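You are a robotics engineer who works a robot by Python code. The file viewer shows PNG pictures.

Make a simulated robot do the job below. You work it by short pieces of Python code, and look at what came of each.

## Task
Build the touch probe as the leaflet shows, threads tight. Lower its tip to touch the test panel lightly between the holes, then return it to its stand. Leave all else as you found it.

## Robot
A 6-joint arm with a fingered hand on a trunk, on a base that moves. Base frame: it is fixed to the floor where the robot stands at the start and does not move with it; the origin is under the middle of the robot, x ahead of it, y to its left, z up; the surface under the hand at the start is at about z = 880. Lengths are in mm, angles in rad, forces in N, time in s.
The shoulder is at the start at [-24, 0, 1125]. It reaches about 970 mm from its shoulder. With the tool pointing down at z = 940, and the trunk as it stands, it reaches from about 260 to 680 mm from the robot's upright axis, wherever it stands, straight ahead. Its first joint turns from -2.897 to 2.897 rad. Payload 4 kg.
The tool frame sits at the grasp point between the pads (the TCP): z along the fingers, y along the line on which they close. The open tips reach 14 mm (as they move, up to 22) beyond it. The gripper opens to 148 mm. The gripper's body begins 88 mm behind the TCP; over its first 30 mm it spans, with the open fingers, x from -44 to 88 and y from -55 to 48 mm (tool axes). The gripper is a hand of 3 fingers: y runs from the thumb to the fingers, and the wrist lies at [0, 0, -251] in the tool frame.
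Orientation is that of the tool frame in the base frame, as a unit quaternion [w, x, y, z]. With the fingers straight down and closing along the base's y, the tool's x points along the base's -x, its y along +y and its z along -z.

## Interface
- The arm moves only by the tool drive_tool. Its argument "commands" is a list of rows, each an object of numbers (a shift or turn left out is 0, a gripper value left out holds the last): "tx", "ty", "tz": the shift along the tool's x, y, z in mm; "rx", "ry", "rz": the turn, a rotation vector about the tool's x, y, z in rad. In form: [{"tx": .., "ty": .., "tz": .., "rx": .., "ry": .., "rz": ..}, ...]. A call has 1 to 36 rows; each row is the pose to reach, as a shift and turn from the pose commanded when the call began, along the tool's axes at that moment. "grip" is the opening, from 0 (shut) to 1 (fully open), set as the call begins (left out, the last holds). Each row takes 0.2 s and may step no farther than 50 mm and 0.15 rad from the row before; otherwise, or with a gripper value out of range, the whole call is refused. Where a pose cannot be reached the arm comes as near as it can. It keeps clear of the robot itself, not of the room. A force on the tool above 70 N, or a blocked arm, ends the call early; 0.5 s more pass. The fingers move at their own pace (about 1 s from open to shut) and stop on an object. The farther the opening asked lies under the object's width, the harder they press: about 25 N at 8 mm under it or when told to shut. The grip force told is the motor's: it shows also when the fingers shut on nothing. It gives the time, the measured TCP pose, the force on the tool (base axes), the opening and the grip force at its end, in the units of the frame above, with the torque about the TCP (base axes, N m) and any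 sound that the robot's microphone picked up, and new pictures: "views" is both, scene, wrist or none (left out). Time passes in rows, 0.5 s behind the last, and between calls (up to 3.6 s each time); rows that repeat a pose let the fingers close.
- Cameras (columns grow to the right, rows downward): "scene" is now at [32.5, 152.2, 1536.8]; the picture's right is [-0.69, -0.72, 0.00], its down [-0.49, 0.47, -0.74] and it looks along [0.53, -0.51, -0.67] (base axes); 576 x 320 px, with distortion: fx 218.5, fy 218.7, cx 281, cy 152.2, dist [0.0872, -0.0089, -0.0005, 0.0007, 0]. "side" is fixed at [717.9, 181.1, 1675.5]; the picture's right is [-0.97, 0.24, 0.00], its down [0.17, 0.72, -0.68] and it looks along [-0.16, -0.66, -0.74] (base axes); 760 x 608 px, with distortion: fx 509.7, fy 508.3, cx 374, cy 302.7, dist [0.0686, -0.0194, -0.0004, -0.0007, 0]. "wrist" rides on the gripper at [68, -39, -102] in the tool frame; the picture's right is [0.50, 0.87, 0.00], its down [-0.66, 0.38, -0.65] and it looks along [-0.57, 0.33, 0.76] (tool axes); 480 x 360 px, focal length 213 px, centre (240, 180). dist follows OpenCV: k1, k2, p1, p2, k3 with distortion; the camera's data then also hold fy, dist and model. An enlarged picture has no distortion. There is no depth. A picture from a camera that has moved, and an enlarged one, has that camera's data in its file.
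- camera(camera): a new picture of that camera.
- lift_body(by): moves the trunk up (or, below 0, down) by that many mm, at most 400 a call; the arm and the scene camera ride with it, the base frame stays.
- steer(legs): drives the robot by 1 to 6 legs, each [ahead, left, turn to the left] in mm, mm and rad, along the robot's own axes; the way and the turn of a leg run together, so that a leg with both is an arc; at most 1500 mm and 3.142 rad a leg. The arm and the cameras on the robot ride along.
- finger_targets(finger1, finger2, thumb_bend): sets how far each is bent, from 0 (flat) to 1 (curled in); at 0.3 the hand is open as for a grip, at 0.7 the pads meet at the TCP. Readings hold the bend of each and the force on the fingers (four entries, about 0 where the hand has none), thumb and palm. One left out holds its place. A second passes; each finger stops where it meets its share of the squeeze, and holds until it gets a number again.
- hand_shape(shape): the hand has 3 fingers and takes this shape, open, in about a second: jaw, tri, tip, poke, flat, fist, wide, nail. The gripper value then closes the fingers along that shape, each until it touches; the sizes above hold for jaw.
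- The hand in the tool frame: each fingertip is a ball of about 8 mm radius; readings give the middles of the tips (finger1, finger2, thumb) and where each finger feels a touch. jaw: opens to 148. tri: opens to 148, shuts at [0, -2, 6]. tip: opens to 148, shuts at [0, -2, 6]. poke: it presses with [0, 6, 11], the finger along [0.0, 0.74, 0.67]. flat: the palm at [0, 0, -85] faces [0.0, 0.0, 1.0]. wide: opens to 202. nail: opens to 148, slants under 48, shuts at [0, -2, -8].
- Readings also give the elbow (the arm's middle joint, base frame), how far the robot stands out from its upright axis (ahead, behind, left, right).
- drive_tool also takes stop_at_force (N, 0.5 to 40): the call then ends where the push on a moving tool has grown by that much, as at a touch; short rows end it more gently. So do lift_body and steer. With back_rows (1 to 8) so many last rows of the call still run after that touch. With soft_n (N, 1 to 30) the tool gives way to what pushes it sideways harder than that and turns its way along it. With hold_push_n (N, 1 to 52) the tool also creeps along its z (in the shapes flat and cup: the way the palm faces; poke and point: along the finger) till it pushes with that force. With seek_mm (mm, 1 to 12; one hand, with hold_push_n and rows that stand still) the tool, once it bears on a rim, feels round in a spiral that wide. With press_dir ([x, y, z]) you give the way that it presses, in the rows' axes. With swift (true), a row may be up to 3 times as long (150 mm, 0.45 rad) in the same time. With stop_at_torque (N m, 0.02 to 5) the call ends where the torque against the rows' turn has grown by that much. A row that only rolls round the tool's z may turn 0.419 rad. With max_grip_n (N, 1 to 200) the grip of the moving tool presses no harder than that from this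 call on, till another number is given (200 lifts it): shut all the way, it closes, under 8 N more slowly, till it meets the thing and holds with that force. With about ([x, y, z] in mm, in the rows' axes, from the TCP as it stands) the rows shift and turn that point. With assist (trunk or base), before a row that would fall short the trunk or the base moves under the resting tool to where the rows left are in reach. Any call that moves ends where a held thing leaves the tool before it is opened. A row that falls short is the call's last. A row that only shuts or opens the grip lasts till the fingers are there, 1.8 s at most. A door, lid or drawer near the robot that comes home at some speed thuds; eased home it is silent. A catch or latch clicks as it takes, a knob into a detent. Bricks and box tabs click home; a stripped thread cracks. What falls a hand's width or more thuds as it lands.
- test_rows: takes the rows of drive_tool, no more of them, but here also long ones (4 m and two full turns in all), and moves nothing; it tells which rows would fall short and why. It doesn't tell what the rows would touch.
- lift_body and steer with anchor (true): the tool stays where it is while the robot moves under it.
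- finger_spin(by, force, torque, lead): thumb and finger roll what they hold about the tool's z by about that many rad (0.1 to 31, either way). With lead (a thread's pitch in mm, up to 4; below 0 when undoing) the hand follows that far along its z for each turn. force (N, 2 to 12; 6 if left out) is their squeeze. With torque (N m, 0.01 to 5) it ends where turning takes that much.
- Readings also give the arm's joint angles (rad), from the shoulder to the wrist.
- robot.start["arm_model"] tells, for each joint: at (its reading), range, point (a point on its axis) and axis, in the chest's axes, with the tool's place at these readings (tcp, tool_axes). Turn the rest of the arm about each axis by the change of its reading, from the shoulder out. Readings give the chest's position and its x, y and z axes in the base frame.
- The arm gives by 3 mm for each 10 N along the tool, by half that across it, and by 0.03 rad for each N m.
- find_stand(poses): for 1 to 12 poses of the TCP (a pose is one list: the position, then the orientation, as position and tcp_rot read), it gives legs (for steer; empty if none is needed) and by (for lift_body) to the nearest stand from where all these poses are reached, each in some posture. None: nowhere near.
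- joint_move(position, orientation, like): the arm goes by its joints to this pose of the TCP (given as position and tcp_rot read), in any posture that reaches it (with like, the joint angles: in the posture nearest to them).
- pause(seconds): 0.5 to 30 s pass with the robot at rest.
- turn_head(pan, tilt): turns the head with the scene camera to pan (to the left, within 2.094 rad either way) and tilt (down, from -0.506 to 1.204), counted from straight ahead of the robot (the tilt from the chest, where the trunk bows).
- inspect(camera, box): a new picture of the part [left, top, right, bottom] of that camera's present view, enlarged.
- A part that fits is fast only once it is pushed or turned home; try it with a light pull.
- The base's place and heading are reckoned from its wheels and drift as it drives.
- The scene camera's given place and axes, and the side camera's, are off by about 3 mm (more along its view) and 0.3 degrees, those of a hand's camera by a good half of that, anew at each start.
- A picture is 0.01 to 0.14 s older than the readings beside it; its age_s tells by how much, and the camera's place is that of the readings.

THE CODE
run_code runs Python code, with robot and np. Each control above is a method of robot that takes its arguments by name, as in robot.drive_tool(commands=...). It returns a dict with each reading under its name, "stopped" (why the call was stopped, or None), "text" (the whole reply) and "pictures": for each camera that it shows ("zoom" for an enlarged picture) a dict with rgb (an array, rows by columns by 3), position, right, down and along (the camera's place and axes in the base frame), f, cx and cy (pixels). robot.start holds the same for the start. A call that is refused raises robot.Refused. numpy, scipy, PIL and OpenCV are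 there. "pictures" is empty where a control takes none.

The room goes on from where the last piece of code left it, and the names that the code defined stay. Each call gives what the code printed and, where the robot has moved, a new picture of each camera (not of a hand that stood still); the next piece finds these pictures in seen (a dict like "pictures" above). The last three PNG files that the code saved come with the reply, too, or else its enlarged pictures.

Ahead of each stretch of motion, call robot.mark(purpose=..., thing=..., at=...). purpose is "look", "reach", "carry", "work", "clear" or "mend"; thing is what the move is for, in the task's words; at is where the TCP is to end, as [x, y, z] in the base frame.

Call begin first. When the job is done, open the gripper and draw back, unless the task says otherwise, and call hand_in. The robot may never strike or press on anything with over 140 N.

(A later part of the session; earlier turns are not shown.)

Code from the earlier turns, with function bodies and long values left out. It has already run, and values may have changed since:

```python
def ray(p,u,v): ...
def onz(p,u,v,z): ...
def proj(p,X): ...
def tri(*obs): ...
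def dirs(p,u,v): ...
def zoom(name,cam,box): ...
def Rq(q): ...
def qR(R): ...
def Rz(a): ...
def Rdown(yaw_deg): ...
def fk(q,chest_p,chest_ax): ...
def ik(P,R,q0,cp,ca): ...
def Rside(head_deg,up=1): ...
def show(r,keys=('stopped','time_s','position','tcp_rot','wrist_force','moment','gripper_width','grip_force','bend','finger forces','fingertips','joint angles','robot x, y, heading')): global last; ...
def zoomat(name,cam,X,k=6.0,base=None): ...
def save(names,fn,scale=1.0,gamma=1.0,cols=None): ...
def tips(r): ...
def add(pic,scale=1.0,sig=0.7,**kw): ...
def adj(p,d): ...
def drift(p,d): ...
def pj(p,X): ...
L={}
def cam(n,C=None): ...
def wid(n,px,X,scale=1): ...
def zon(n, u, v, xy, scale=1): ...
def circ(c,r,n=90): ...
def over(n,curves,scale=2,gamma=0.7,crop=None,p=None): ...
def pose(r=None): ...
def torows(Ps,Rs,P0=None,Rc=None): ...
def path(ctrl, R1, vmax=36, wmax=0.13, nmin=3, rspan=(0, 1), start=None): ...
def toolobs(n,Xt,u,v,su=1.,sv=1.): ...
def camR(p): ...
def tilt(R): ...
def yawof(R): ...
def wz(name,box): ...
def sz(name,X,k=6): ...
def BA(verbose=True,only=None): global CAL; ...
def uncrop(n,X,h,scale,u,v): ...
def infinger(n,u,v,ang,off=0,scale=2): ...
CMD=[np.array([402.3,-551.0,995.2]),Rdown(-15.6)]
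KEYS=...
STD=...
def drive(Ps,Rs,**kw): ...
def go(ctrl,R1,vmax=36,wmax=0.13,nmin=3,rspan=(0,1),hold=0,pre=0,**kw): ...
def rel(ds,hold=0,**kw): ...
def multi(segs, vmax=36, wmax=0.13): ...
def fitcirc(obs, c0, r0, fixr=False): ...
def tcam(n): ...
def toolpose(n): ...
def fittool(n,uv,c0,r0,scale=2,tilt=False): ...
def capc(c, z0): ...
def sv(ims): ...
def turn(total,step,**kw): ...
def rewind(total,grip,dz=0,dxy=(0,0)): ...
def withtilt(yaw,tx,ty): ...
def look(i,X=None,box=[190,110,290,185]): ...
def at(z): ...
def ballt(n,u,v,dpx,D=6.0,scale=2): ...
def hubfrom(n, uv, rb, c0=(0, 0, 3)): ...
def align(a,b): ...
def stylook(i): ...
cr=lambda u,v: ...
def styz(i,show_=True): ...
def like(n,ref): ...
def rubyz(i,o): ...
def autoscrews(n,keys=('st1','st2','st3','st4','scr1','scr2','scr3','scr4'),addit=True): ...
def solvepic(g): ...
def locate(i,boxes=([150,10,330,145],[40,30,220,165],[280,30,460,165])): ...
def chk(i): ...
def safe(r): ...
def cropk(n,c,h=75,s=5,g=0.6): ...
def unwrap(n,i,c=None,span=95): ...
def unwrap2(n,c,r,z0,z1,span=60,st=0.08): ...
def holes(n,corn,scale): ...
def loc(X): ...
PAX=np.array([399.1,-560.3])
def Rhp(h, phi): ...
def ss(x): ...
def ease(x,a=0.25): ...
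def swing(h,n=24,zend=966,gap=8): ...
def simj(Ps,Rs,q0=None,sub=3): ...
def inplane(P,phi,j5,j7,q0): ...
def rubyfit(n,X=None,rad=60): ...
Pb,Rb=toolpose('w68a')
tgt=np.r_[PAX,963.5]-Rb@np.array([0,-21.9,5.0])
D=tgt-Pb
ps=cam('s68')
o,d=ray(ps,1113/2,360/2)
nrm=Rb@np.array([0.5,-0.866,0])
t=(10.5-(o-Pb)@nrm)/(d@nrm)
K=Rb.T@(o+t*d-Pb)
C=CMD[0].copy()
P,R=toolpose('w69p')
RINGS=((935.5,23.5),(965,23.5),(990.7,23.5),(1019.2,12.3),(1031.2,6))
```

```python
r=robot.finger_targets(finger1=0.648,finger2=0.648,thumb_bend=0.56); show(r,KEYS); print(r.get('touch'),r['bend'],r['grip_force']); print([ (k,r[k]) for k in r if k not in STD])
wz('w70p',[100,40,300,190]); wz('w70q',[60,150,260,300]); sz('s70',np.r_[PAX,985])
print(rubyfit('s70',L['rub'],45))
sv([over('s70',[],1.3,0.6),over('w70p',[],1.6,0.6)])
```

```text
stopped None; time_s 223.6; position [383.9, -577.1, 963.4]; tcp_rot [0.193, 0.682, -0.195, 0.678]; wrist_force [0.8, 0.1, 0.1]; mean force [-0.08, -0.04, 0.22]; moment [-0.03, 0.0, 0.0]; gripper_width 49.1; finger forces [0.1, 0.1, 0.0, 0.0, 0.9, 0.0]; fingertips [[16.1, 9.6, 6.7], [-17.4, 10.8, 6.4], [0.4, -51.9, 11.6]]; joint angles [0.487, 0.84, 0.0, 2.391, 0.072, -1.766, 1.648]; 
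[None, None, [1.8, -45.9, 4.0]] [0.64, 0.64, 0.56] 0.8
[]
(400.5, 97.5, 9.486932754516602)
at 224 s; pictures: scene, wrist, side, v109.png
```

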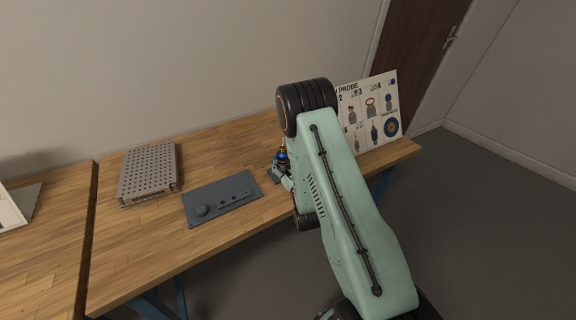

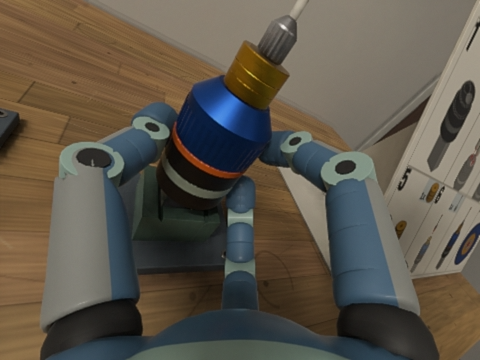

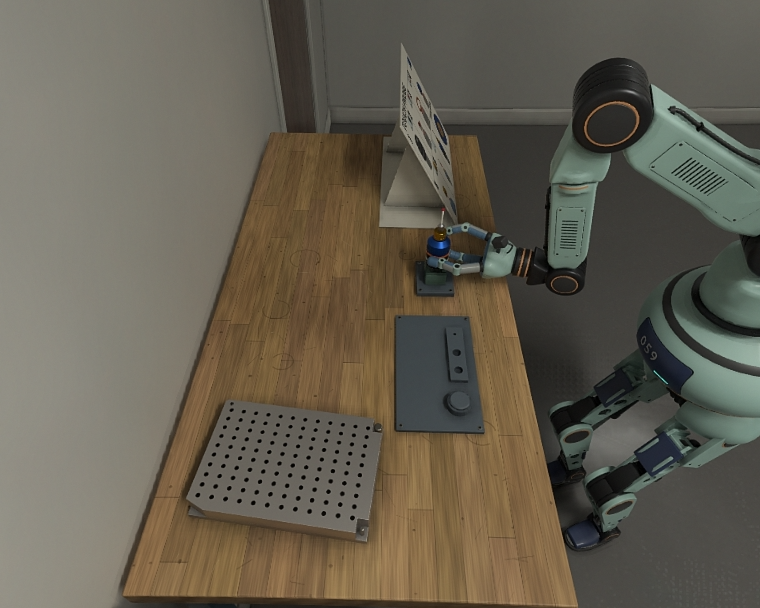

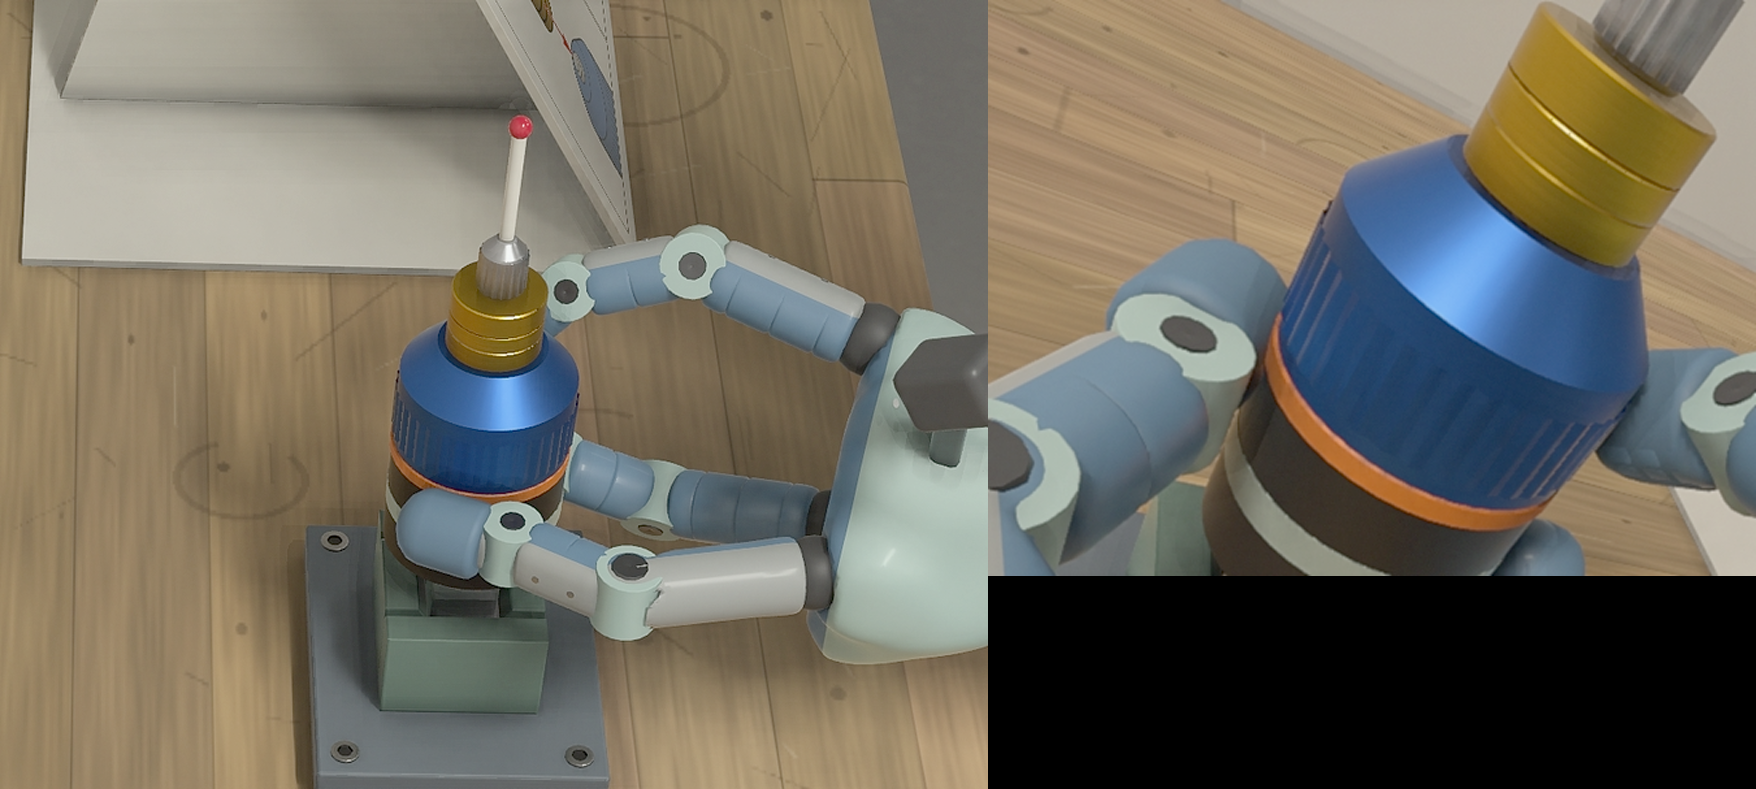

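```python
r=rel([CMD[1]@np.array([0,-2.5,0])])
r=robot.finger_targets(finger1=0.658,finger2=0.658,thumb_bend=0.64); show(r,KEYS); print(r.get('touch'),r['bend'],r['grip_force']); print([ (k,r[k]) for k in r if k not in STD])
wz('w71p',[100,40,300,190]); wz('w71q',[60,150,260,300]); sz('s71',np.r_[PAX,985])
print(rubyfit('s71',L['rub'],45))
sv([over('s71',[],1.3,0.6),over('w71p',[],1.6,0.6)])
```

```text
stopped None; time_s 224.5; position [385.5, -573.4, 962.2]; tcp_rot [0.193, 0.682, -0.196, 0.678]; wrist_force [1.4, 1.6, -0.3]; moment [0.07, -0.03, 0.0]; gripper_width 44.5; finger forces [7.7, 5.6, 0.1, 0.0, 15.2, 0.1]; fingertips [[16.7, 11.8, 5.4], [-15.9, 12.2, 7.5], [-0.2, -44.9, 8.4]]; joint angles [0.476, 0.84, 0.0, 2.388, 0.082, -1.763, 1.651]; 
  read-cmd [-1.04  2.08 -0.25] tilt [ 848.73 -528.78] yaw 127.2
stopped None; time_s 225.5; position [385.9, -574.8, 962.0]; tcp_rot [0.194, 0.683, -0.195, 0.677]; wrist_force [-0.5, -0.7, 0.4]; mean force [1.22, 0.2, -0.21]; moment [-0.05, 0.0, -0.04]; gripper_width 46.1; finger forces [1.5, 6.8, 0.0, 0.0, 8.1, 0.0]; fingertips [[17.0, 11.5, 7.3], [-16.8, 10.1, 6.6], [0.5, -47.5, 8.1]]; joint angles [0.476, 0.841, 0.0, 2.388, 0.082, -1.763, 1.648]; 
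[[16.9, 5.4, 6.5], [-16.3, 3.9, 6.1], [-0.7, -42.1, 6.9]] [0.63, 0.64, 0.52] 8.1
[]
(400.5735168457031, 102.35294342041016, 9.371382713317871)
at 226 s; pictures: scene, wrist, side, v110.png
```

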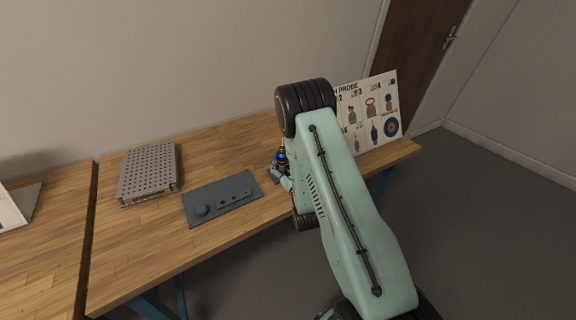

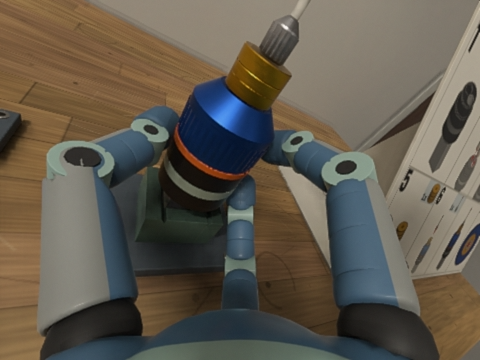

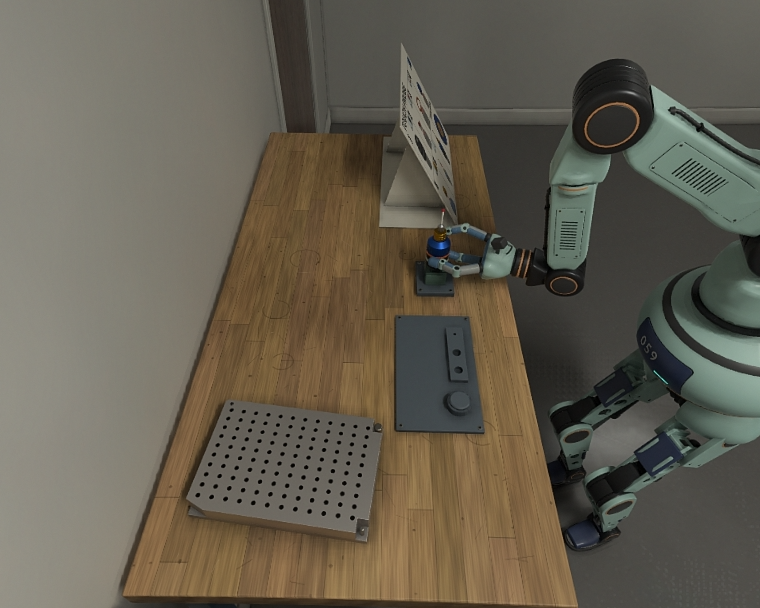

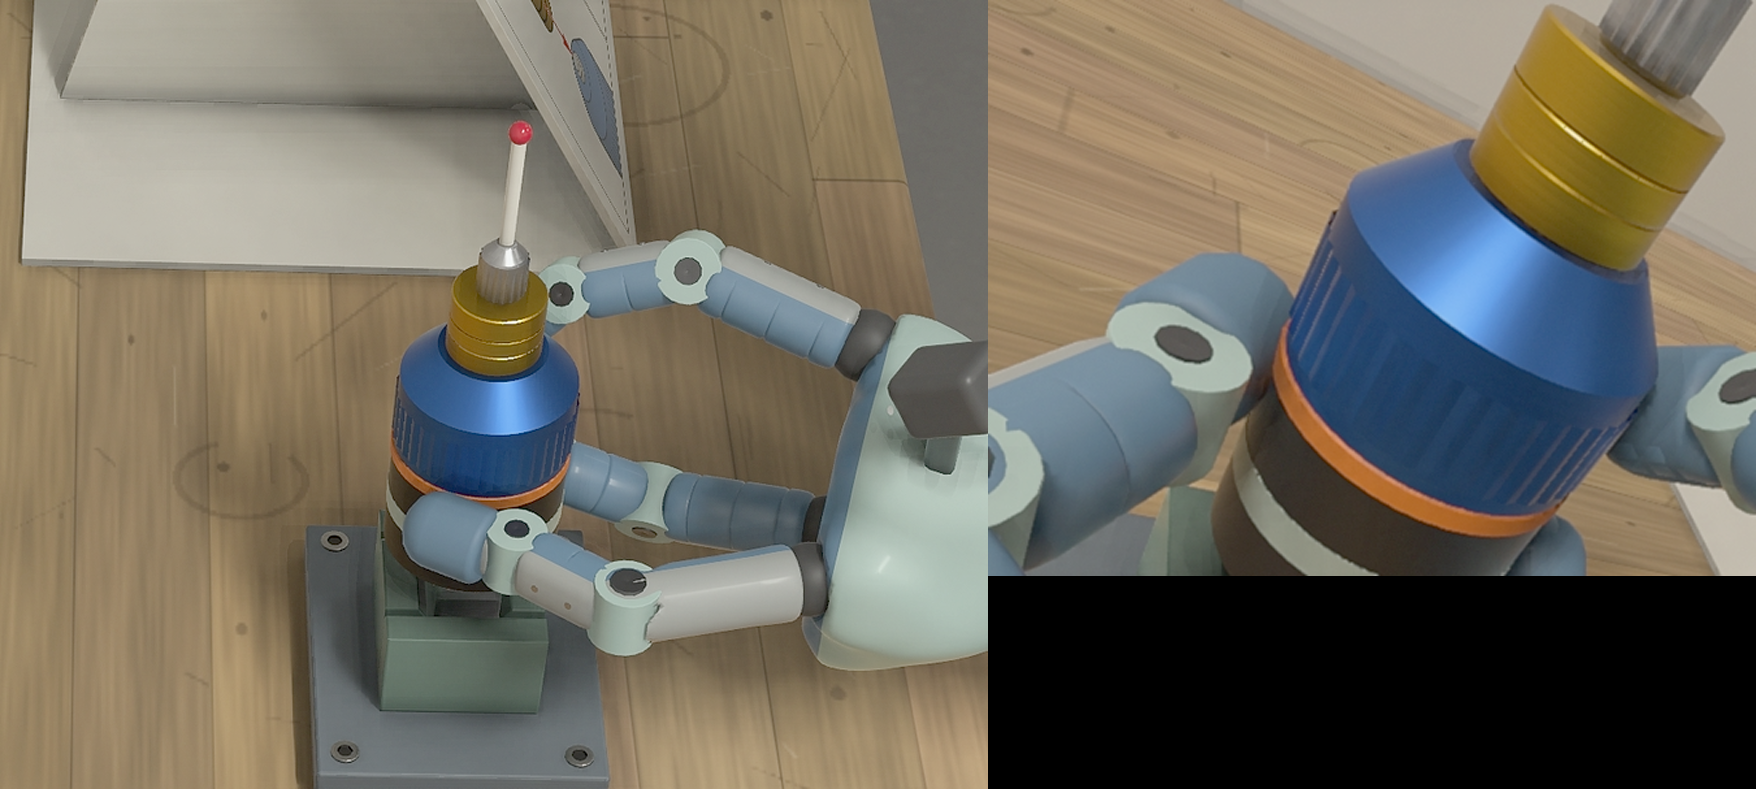

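```python
GRASP=[CMD[0].copy(),CMD[1].copy()]; print(GRASP)
robot.mark(purpose='carry',thing='touch probe',at=[672,-215,1045])
r=rel([[0,0,0],[0,0,0],[0,0,1.5],[0,0,5],[0,0,8]],hold=2); print(r.get('touch'),r['bend'],r['grip_force'])
wz('w72p',[100,40,300,190]); wz('w72q',[60,150,260,300]); sz('s72',np.r_[PAX,985])
print(rubyfit('s72',L['rub'],60))
sv([over('s72',[],1.3,0.6),over('w72p',[],1.6,0.6)])
```

```text
[array([ 386.54, -575.48,  962.45]), array([[ 0.  , -0.52,  0.85],
       [ 0.  , -0.85, -0.52],
       [ 1.  ,  0.  ,  0.  ]])]
stopped None; time_s 227.0; position [386.3, -574.6, 970.3]; tcp_rot [0.194, 0.683, -0.194, 0.677]; wrist_force [-0.1, -0.6, -4.9]; mean force [0.21, -0.58, -3.55]; moment [-0.08, 0.04, -0.03]; gripper_width 45.8; finger forces [1.8, 6.8, 0.0, 0.0, 8.3, 0.0]; fingertips [[17.0, 11.5, 7.3], [-16.8, 10.1, 6.6], [0.5, -47.5, 8.1]]; joint angles [0.48, 0.815, 0.0, 2.4, 0.079, -1.749, 1.644]; 
  read-cmd [-0.24  0.88 -0.15] tilt [ 849.43 -527.63] yaw 164.1
[[16.6, 5.1, 7.3], [-15.8, 3.7, 5.8], [-0.3, -41.3, 6.6]] [0.63, 0.64, 0.52] 8.4
(406.8999938964844, 84.69999694824219, 9.402234077453613)
at 227 s; pictures: scene, wrist, side, v111.png
```

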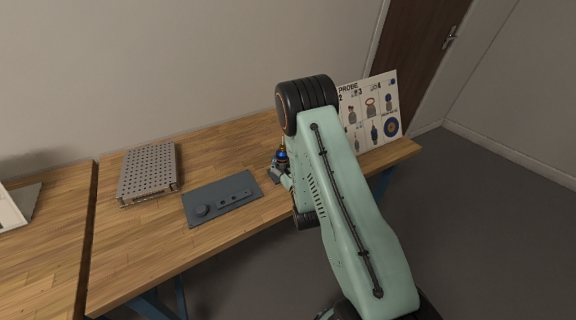

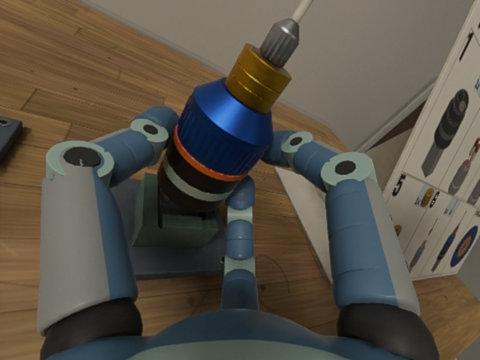

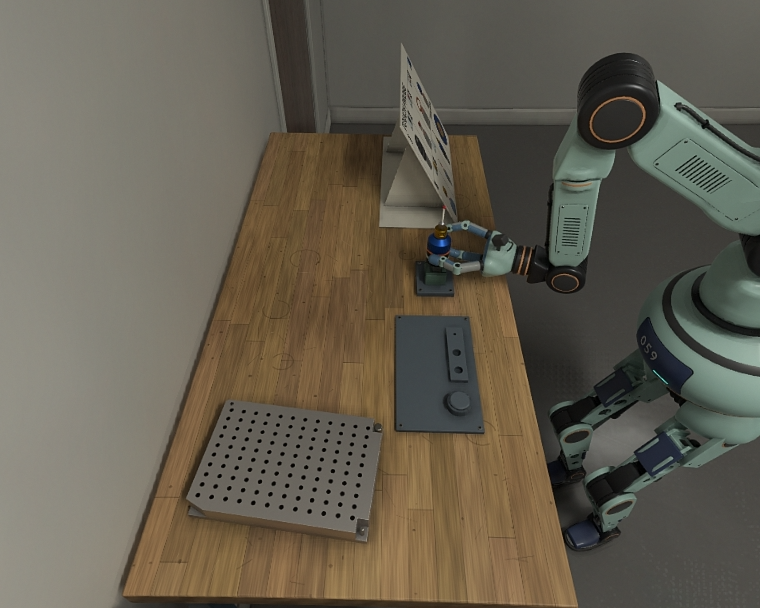

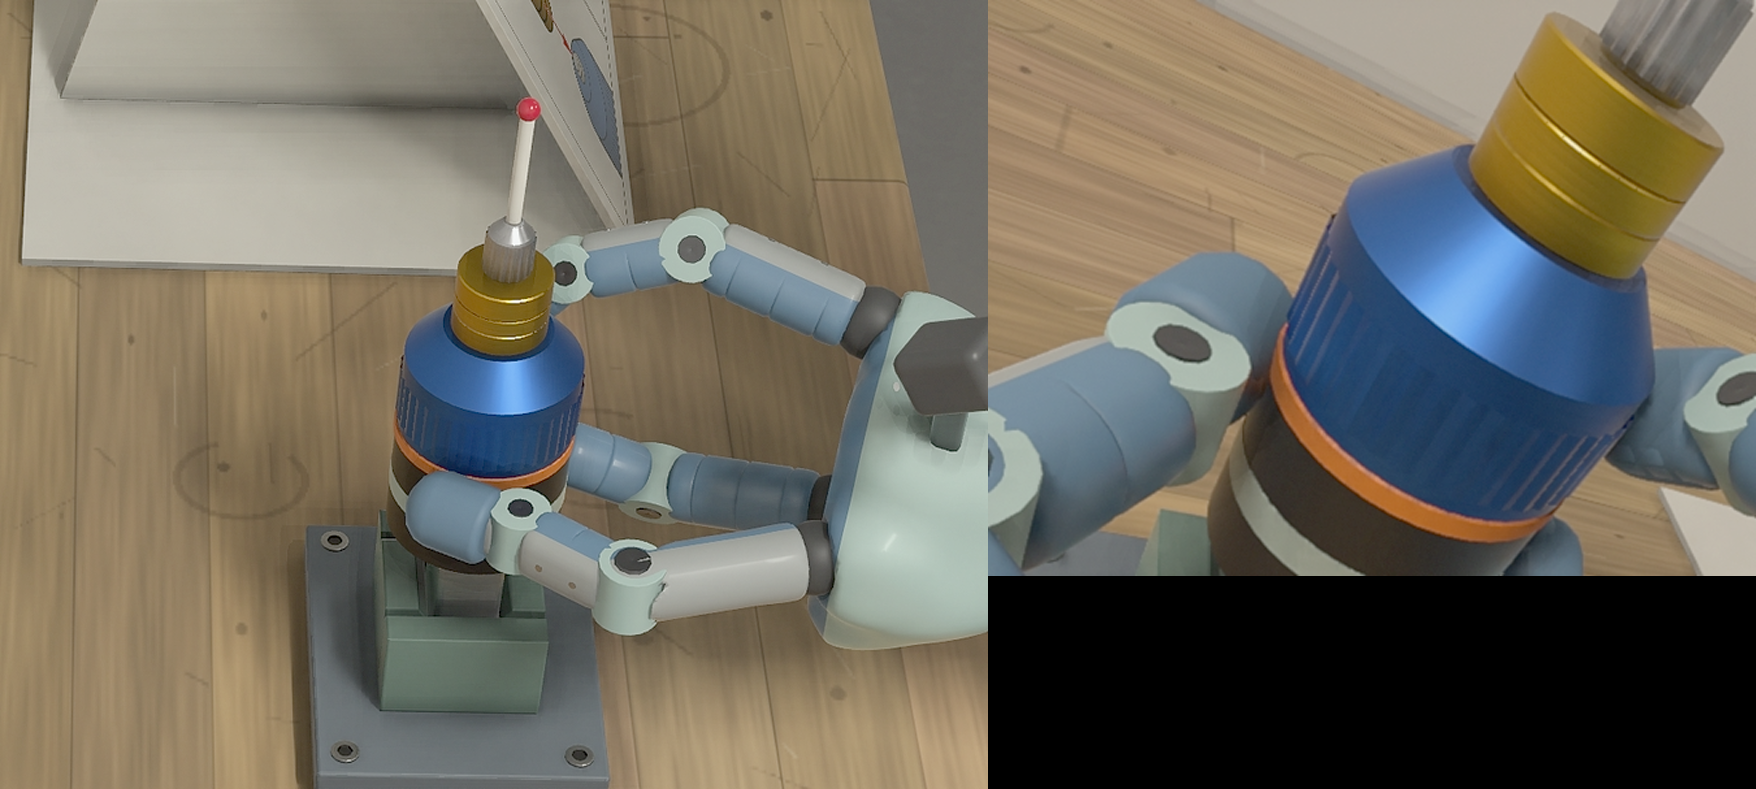

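```python
r=rel([[0,0,0]],max_grip_n=24); print(r.get('touch'),r['bend'],r['grip_force'])
r=robot.finger_targets(thumb_bend=0.68); show(r,KEYS); print(r.get('touch'),r['bend'],r['grip_force']); print([ (k,r[k]) for k in r if k not in STD])
wz('w73p',[100,40,300,190]); wz('w73q',[60,150,260,300]); sz('s73',np.r_[PAX,985])
print(rubyfit('s73',L['rub'],60))
sv([over('s73',[],1.3,0.6),over('w73p',[],1.6,0.6)])
```

```text
stopped None; time_s 227.7; position [386.6, -574.6, 970.5]; tcp_rot [0.194, 0.683, -0.195, 0.677]; wrist_force [0.1, 0.7, -2.8]; mean force [0.01, 0.06, -3.72]; moment [-0.07, 0.02, 0.03]; gripper_width 45.6; finger forces [2.0, 3.8, 0.0, 0.1, 5.8, 0.1]; fingertips [[16.4, 14.0, 7.4], [-15.2, 11.5, 4.9], [0.2, -45.7, 7.7]]; joint angles [0.48, 0.815, 0.0, 2.398, 0.079, -1.751, 1.646]; 
  read-cmd [0.06 0.88 0.05] tilt [ 848.72 -528.78] yaw 154.6
[[15.3, 6.8, 5.4], [-14.9, 5.1, 5.4], [0.0, -40.2, 6.4]] [0.63, 0.64, 0.51] 5.8
stopped None; time_s 229.2; position [385.7, -574.2, 970.4]; tcp_rot [0.193, 0.679, -0.193, 0.681]; wrist_force [-1.2, -2.0, -2.2]; mean force [-0.2, -0.52, -3.76]; moment [-0.17, 0.09, 0.0]; gripper_width 43.8; finger forces [2.9, 9.5, 0.0, 0.1, 10.3, 0.0]; fingertips [[15.3, 13.1, 7.0], [-17.0, 11.5, 7.3], [-0.1, -44.8, 8.8]]; joint angles [0.48, 0.82, 0.0, 2.398, 0.079, -1.763, 1.648]; 
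[[17.1, 8.0, 4.4], [-16.9, 5.8, 7.3], [-0.6, -39.0, 7.2]] [0.63, 0.63, 0.56] 11.3
[]
(432.0540466308594, 83.75675964355469, 8.983257293701172)
at 229 s; pictures: scene, wrist, side, v112.png
```

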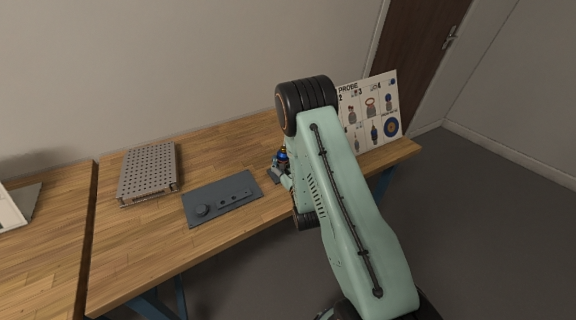

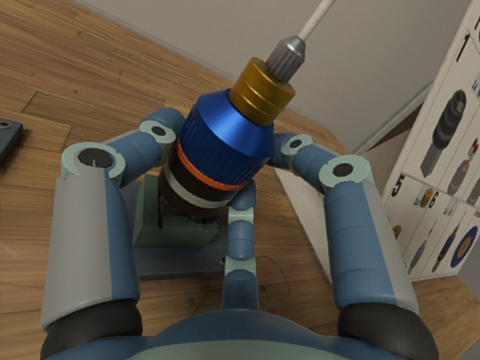

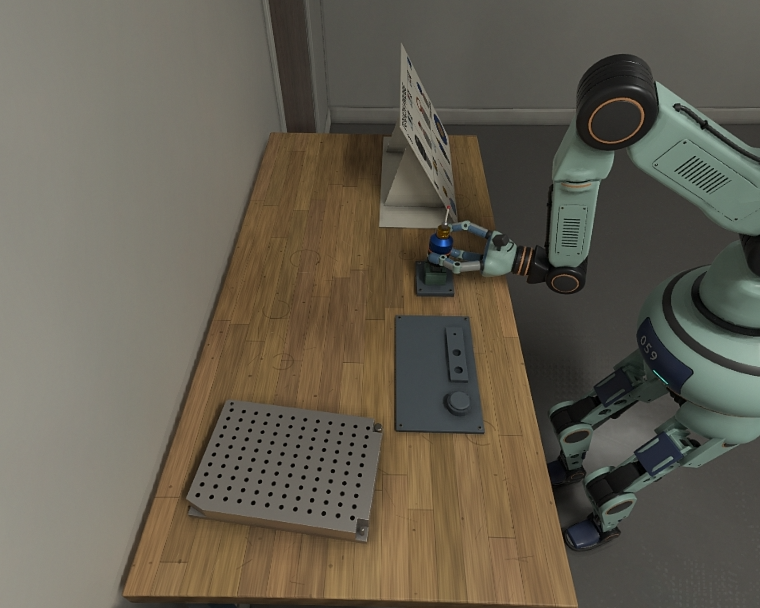

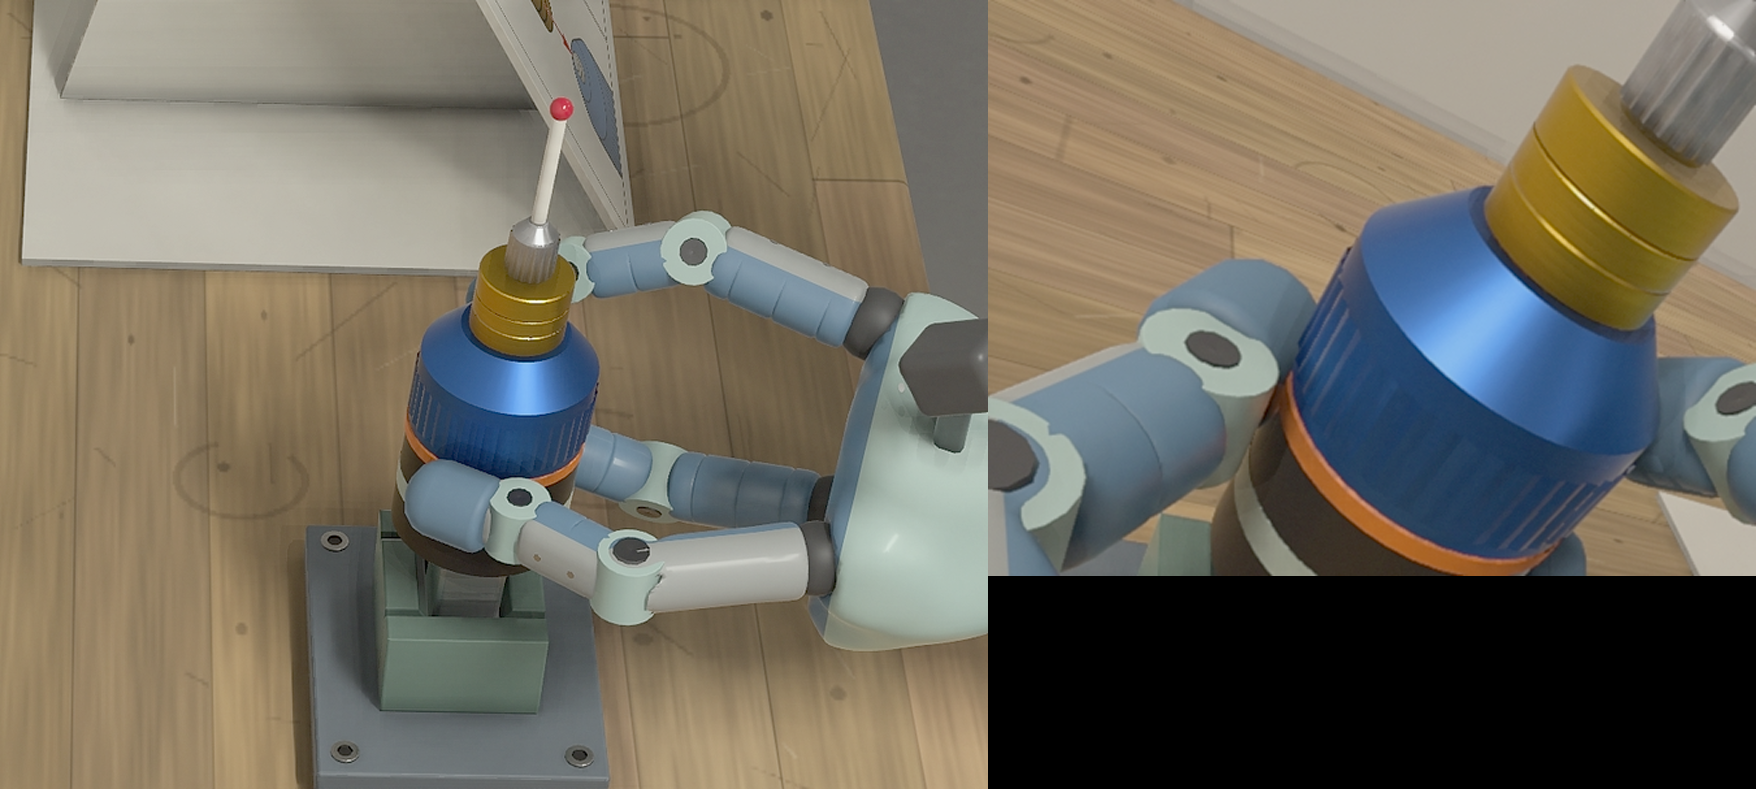

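```python
r=robot.pause(seconds=1.0); show(r,KEYS); print(r.get('touch'),r['bend'],r['grip_force']); print([ (k,r[k]) for k in r if k not in STD])
wz('w74p',[100,40,300,190]); wz('w74q',[60,150,260,300]); sz('s74',np.r_[PAX,985])
print(rubyfit('s74',L['rub'],80))
sv([over('s74',[],1.3,0.6),over('w74p',[],1.6,0.6)])
```

```text
stopped None; time_s 230.2; position [386.0, -574.4, 969.2]; tcp_rot [0.194, 0.679, -0.194, 0.681]; wrist_force [-0.9, -1.7, -2.5]; mean force [-0.44, -1.61, -2.59]; moment [-0.13, 0.09, 0.02]; gripper_width 43.8; finger forces [3.1, 9.3, 0.0, 0.0, 10.6, 0.1]; fingertips [[15.3, 13.1, 7.0], [-17.0, 11.5, 7.3], [-0.1, -44.8, 8.8]]; joint angles [0.48, 0.822, 0.0, 2.396, 0.077, -1.763, 1.648]; 
[[17.4, 7.7, 3.9], [-18.0, 5.9, 7.6], [-0.2, -38.9, 6.7]] [0.63, 0.63, 0.56] 11.4
[]
(432.5, 64.5, 28.28437042236328)
at 230 s; pictures: scene, wrist, side, v113.png
```

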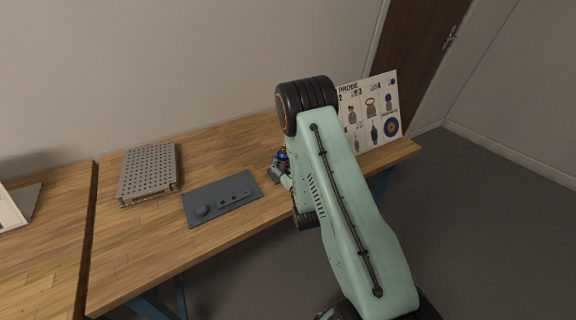

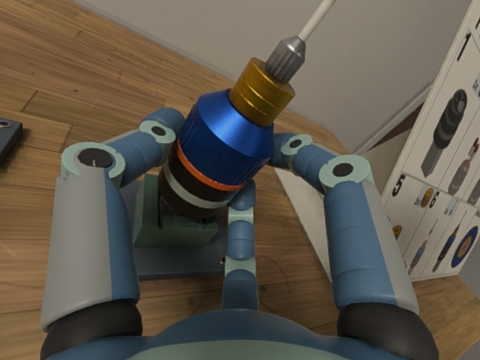

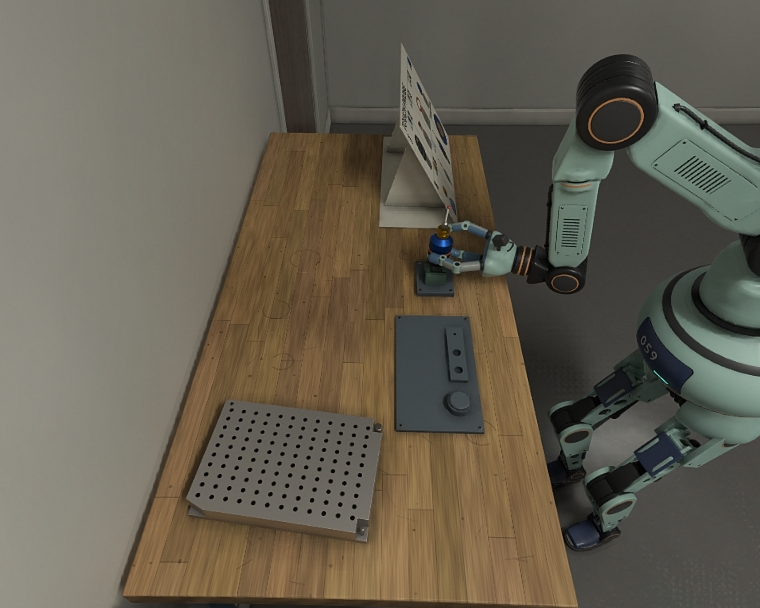

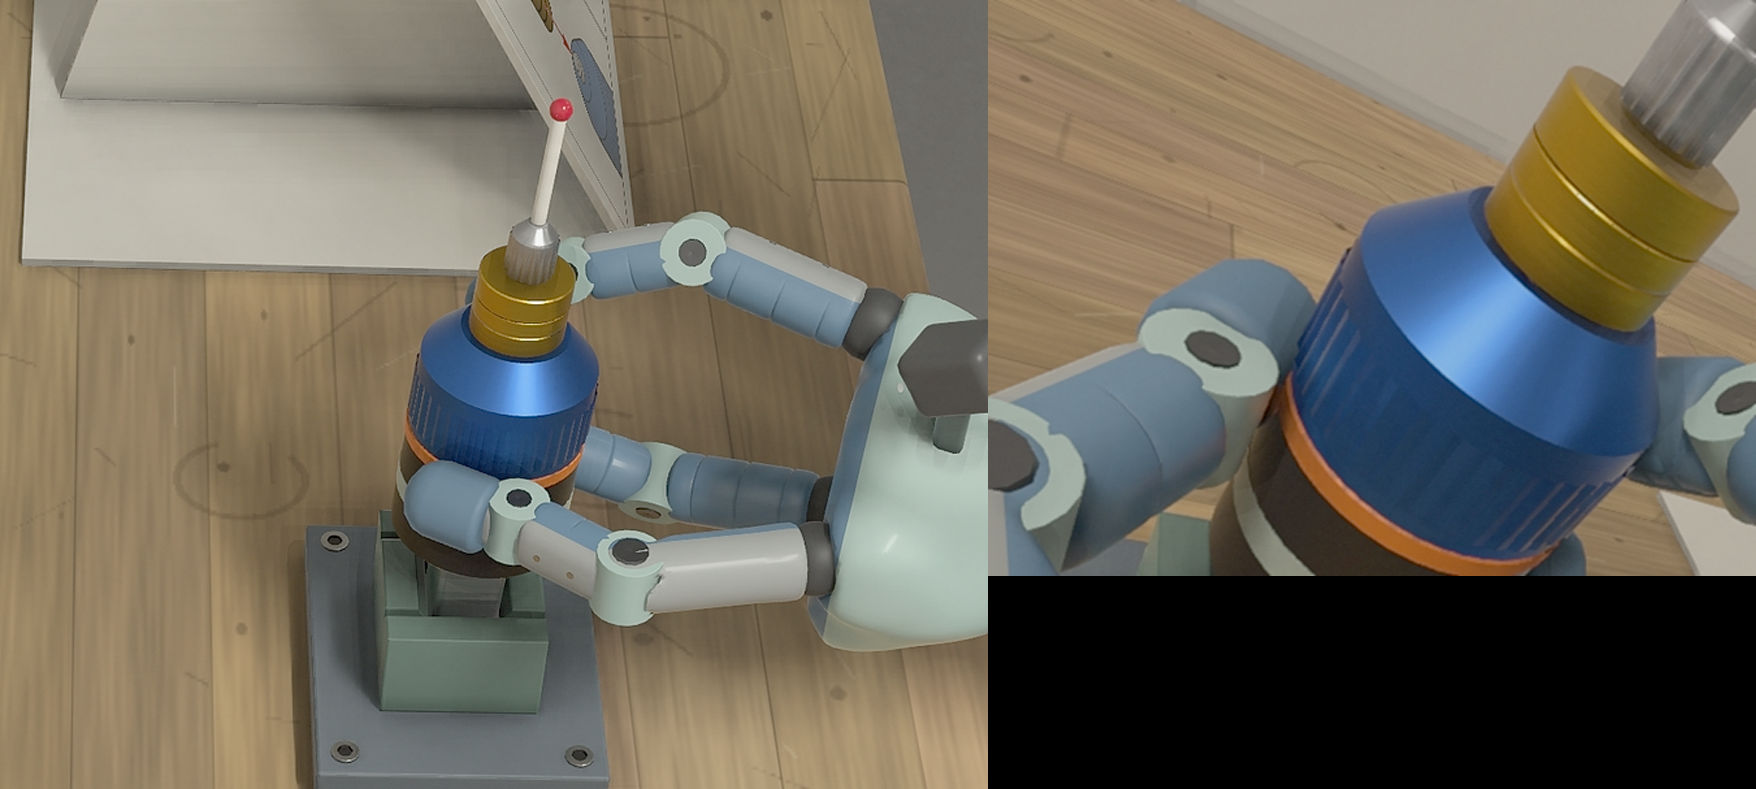

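```python
robot.mark(purpose='mend',thing='touch probe',at=[386,-574,962])
G2=GRASP[0]+GRASP[1]@np.array([0,-1.3,-1.5])
d=G2-CMD[0]; print(d)
r=rel([[d[0]*0.5,d[1]*0.5,-2.5],[d[0],d[1],-5.5]],hold=1,max_grip_n=36); print(r.get('touch'),r['bend'],r['grip_force'])
r=robot.finger_targets(finger1=0.648,finger2=0.648,thumb_bend=0.42); show(r,KEYS); print(r.get('touch'),r['bend'],r['grip_force']); print([ (k,r[k]) for k in r if k not in STD])
r=rel([G2-CMD[0]],hold=1); print(r.get('touch'),r['bend'],r['grip_force'])
wz('w75p',[100,40,300,190]); wz('w75q',[60,150,260,300]); sz('s75',np.r_[PAX,985])
print(rubyfit('s75',L['rub'],45)); print(autoscrews('w75q'))
print(solvepic('w75')); P,R=toolpose('w75p'); print(P,'axis in tool',R.T@(np.r_[PAX,P[2]]-P))
sv([over('s75',[],1.3,0.6),over('w75p',[circ(np.r_[PAX,z],rr) for z,rr in RINGS],1.9,0.6)])
```

```text
[-0.6   1.89 -8.  ]
stopped None; time_s 231.0; position [386.6, -572.3, 964.6]; tcp_rot [0.193, 0.679, -0.194, 0.682]; wrist_force [1.9, -2.5, 1.1]; moment [-0.06, 0.0, 0.1]; gripper_width 43.9; finger forces [2.2, 10.3, 0.0, 0.0, 10.9, 0.1]; fingertips [[16.0, 13.8, 7.9], [-14.3, 11.9, 6.0], [0.1, -43.1, 8.9]]; joint angles [0.475, 0.84, 0.0, 2.391, 0.08, -1.777, 1.651]; 
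  read-cmd [ 0.66  1.29 -0.35] tilt [ 850.38 -526.16] yaw 2.6
[[17.4, 7.6, 4.8], [-14.9, 6.9, 4.6], [0.4, -38.2, 5.8]] [0.62, 0.64, 0.56] 11.3
stopped None; time_s 232.3; position [385.6, -571.0, 963.9]; tcp_rot [0.192, 0.679, -0.196, 0.681]; wrist_force [-0.4, 0.0, -0.8]; mean force [0.06, -2.18, 0.23]; moment [0.01, 0.01, -0.02]; gripper_width 68.2; finger forces [0.0, 1.0, 0.0, 0.0, 0.0, 0.0]; fingertips [[14.2, 11.8, 6.6], [-11.3, 11.3, 4.7], [0.1, -70.0, 6.4]]; joint angles [0.473, 0.838, 0.0, 2.395, 0.086, -1.777, 1.653]; 
[None, [-12.1, 4.4, 5.5], None] [0.64, 0.67, 0.41] 0.9
[]
stopped None; time_s 233.2; position [385.1, -571.7, 961.9]; tcp_rot [0.193, 0.679, -0.195, 0.681]; wrist_force [-2.1, -2.0, 1.8]; moment [-0.07, 0.06, -0.04]; gripper_width 66.2; finger forces [0.0, 3.0, 0.0, 0.0, 0.1, 0.0]; fingertips [[17.3, 9.4, 5.8], [-21.7, 9.4, 4.2], [0.1, -70.0, 6.4]]; joint angles [0.471, 0.848, 0.0, 2.389, 0.087, -1.78, 1.651]; 
  read-cmd [-0.84  1.89 -0.55] tilt [ 849.46 -527.64] yaw 29.1
[None, [-41.4, 12.5, -7.9], None] [0.64, 0.62, 0.39] 1.7
(397.6629943847656, 124.48619079589844, 9.336910247802734)
{'st1': (142.09767205495672, 61.78302804145492)}
0.07141636428221669
[ 384.45 -572.63  962.44] axis in tool [ -0.02 -18.21   5.92]
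at 233 s; pictures: scene, wrist, side, v114.png
```

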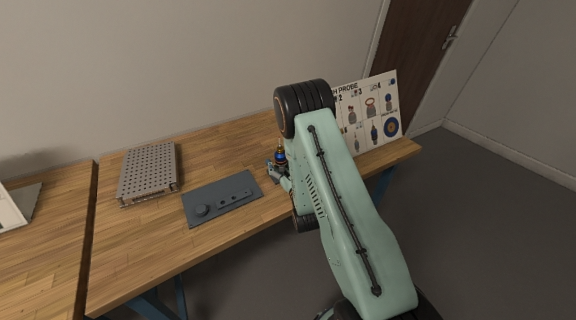

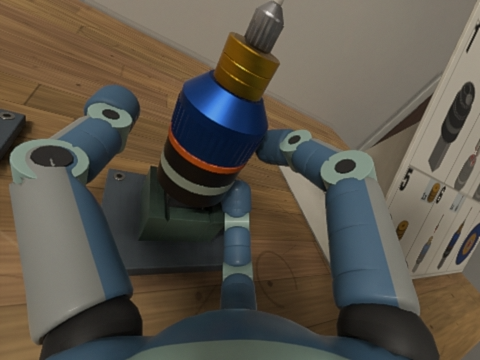

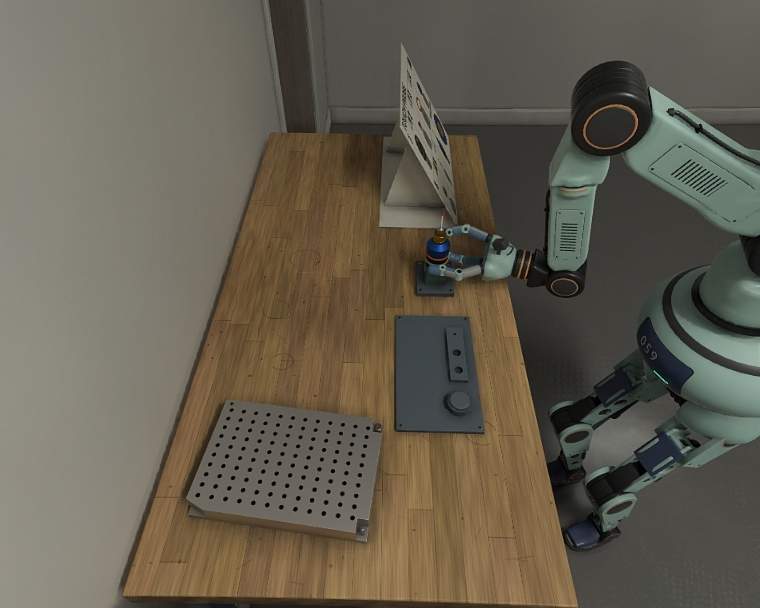

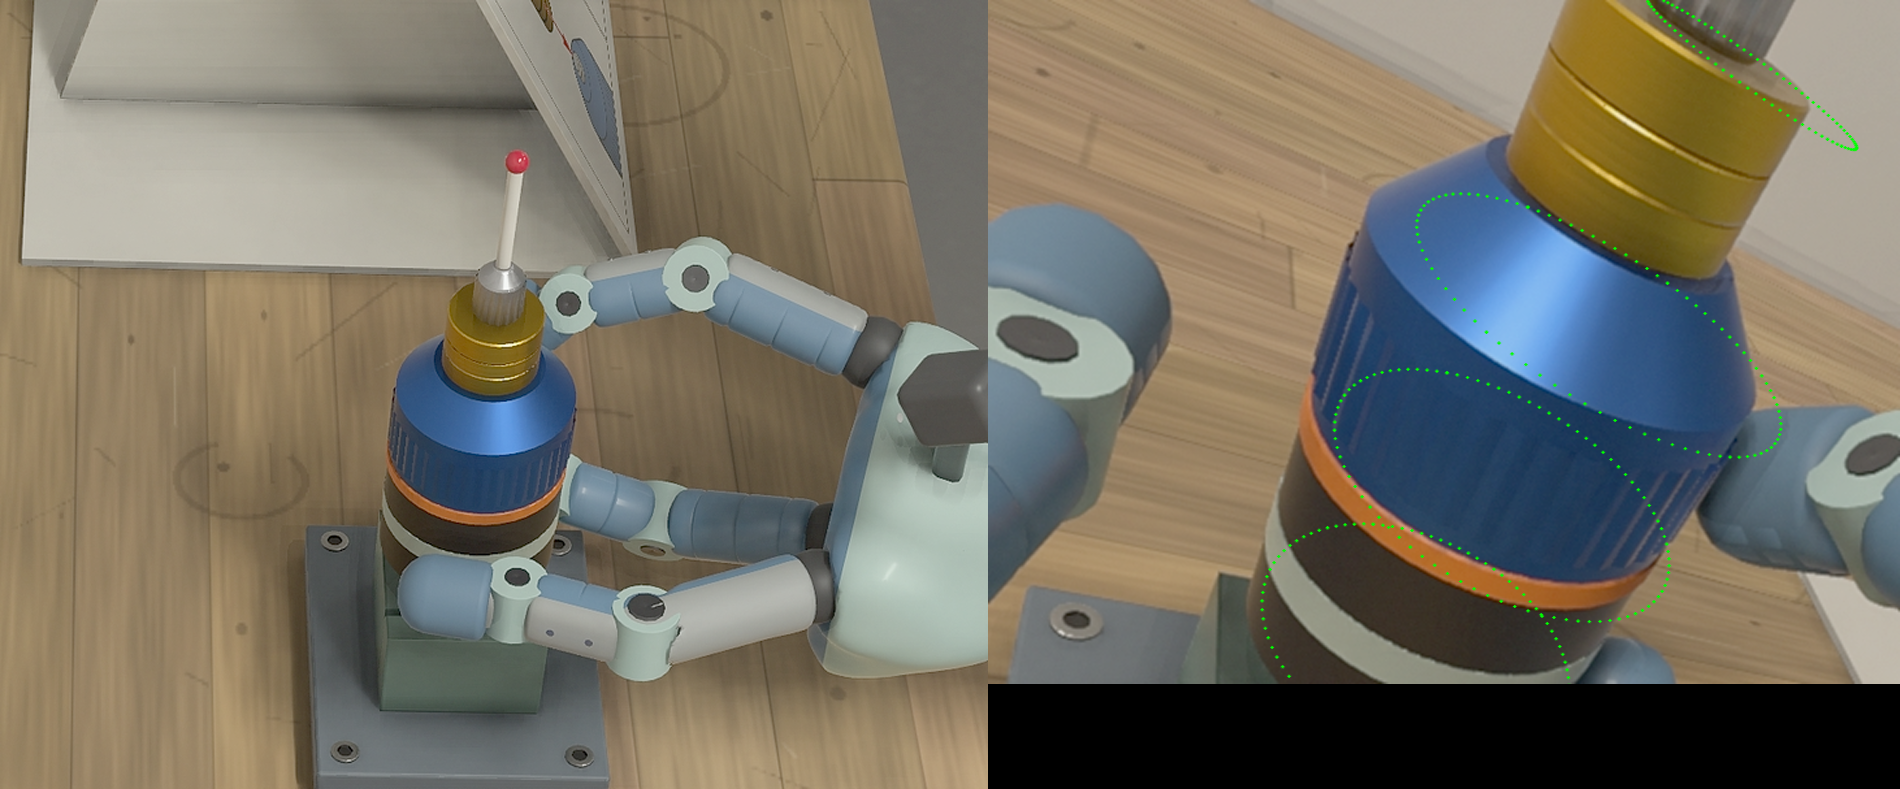

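```python
Pb,Rb=toolpose('w75p'); off=CMD[0]-Pb; print('cmd-BA',off)
HD=-17.5; Rg=Rside(HD,1)
off=np.array([1.6,-0.7,-0.5])   # mean of the last unloaded poses
Ps=[];Rs=[]; a0=CMD[1].T@(np.r_[PAX,CMD[0][2]]+[off[0],off[1],0]-CMD[0]); print(a0)
for s in (0.12,0.4,0.7,0.92,1.0):
    R=Rside(-31.5+(HD+31.5)*s,1); a=a0+(np.array([0,-19.7,6.3])-a0)*min(1,s*2.5)
    Ps.append(np.r_[PAX+off[:2],CMD[0][2]+2.8*min(1,s*2.5)]-R@np.r_[0,a[1:]]); Rs.append(R)
print(robot.test_rows(commands=torows(Ps,Rs,*CMD))['text'])
r=drive(Ps+Ps[-1:],Rs+Rs[-1:]); print(r.get('touch'),r['bend'],r['grip_force'])
wz('w76p',[100,40,300,190]); wz('w76q',[60,150,260,300]); sz('s76',np.r_[PAX,985])
print(rubyfit('s76',L['rub'],45)); print(autoscrews('w76q'))
print(solvepic('w76')); P,R=toolpose('w76p'); print(P,'axis in tool',R.T@(np.r_[PAX,P[2]]-P))
sv([over('s76',[],1.3,0.6),over('w76p',[circ(np.r_[PAX,z],rr) for z,rr in RINGS],1.9,0.6)])
```

```text
cmd-BA [ 1.49 -0.96  0.  ]
[  0.   -18.44   6.  ]
every row is in reach
fingertips at the last pose, as now bent (base frame): [[391.0, -588.0, 982.0], [390.0, -588.0, 943.0], [415.0, -512.0, 965.0]]
stopped None; time_s 234.8; position [388.2, -576.5, 964.3]; tcp_rot [0.109, 0.7, -0.11, 0.697]; wrist_force [-0.8, -1.1, 0.5]; moment [-0.05, 0.01, 0.02]; gripper_width 66.2; finger forces [0.0, 1.0, 0.0, 0.1, 0.0, 0.0]; fingertips [[17.3, 9.4, 5.8], [-18.9, 7.9, 0.1], [0.1, -70.0, 6.4]]; joint angles [0.67, 0.845, 0.0, 2.353, -0.361, -1.745, 1.592]; 
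  read-cmd [-0.57  1.39 -0.95] tilt [ 952.02 -306.  ] yaw 152.7
[None, [-18.4, 0.4, 1.2], None] [0.64, 0.66, 0.39] 0.7
(398.52850341796875, 124.85491943359375, 9.275531768798828)
{'st1': (169.98247903033223, 49.19620741339202), 'st4': (384.3409331144636, 279.5429760117389)}
0.38063147997945634
[ 387.7  -576.73  964.61] axis in tool [  0.07 -19.14   5.77]
at 235 s; pictures: scene, wrist, side, v115.png
```

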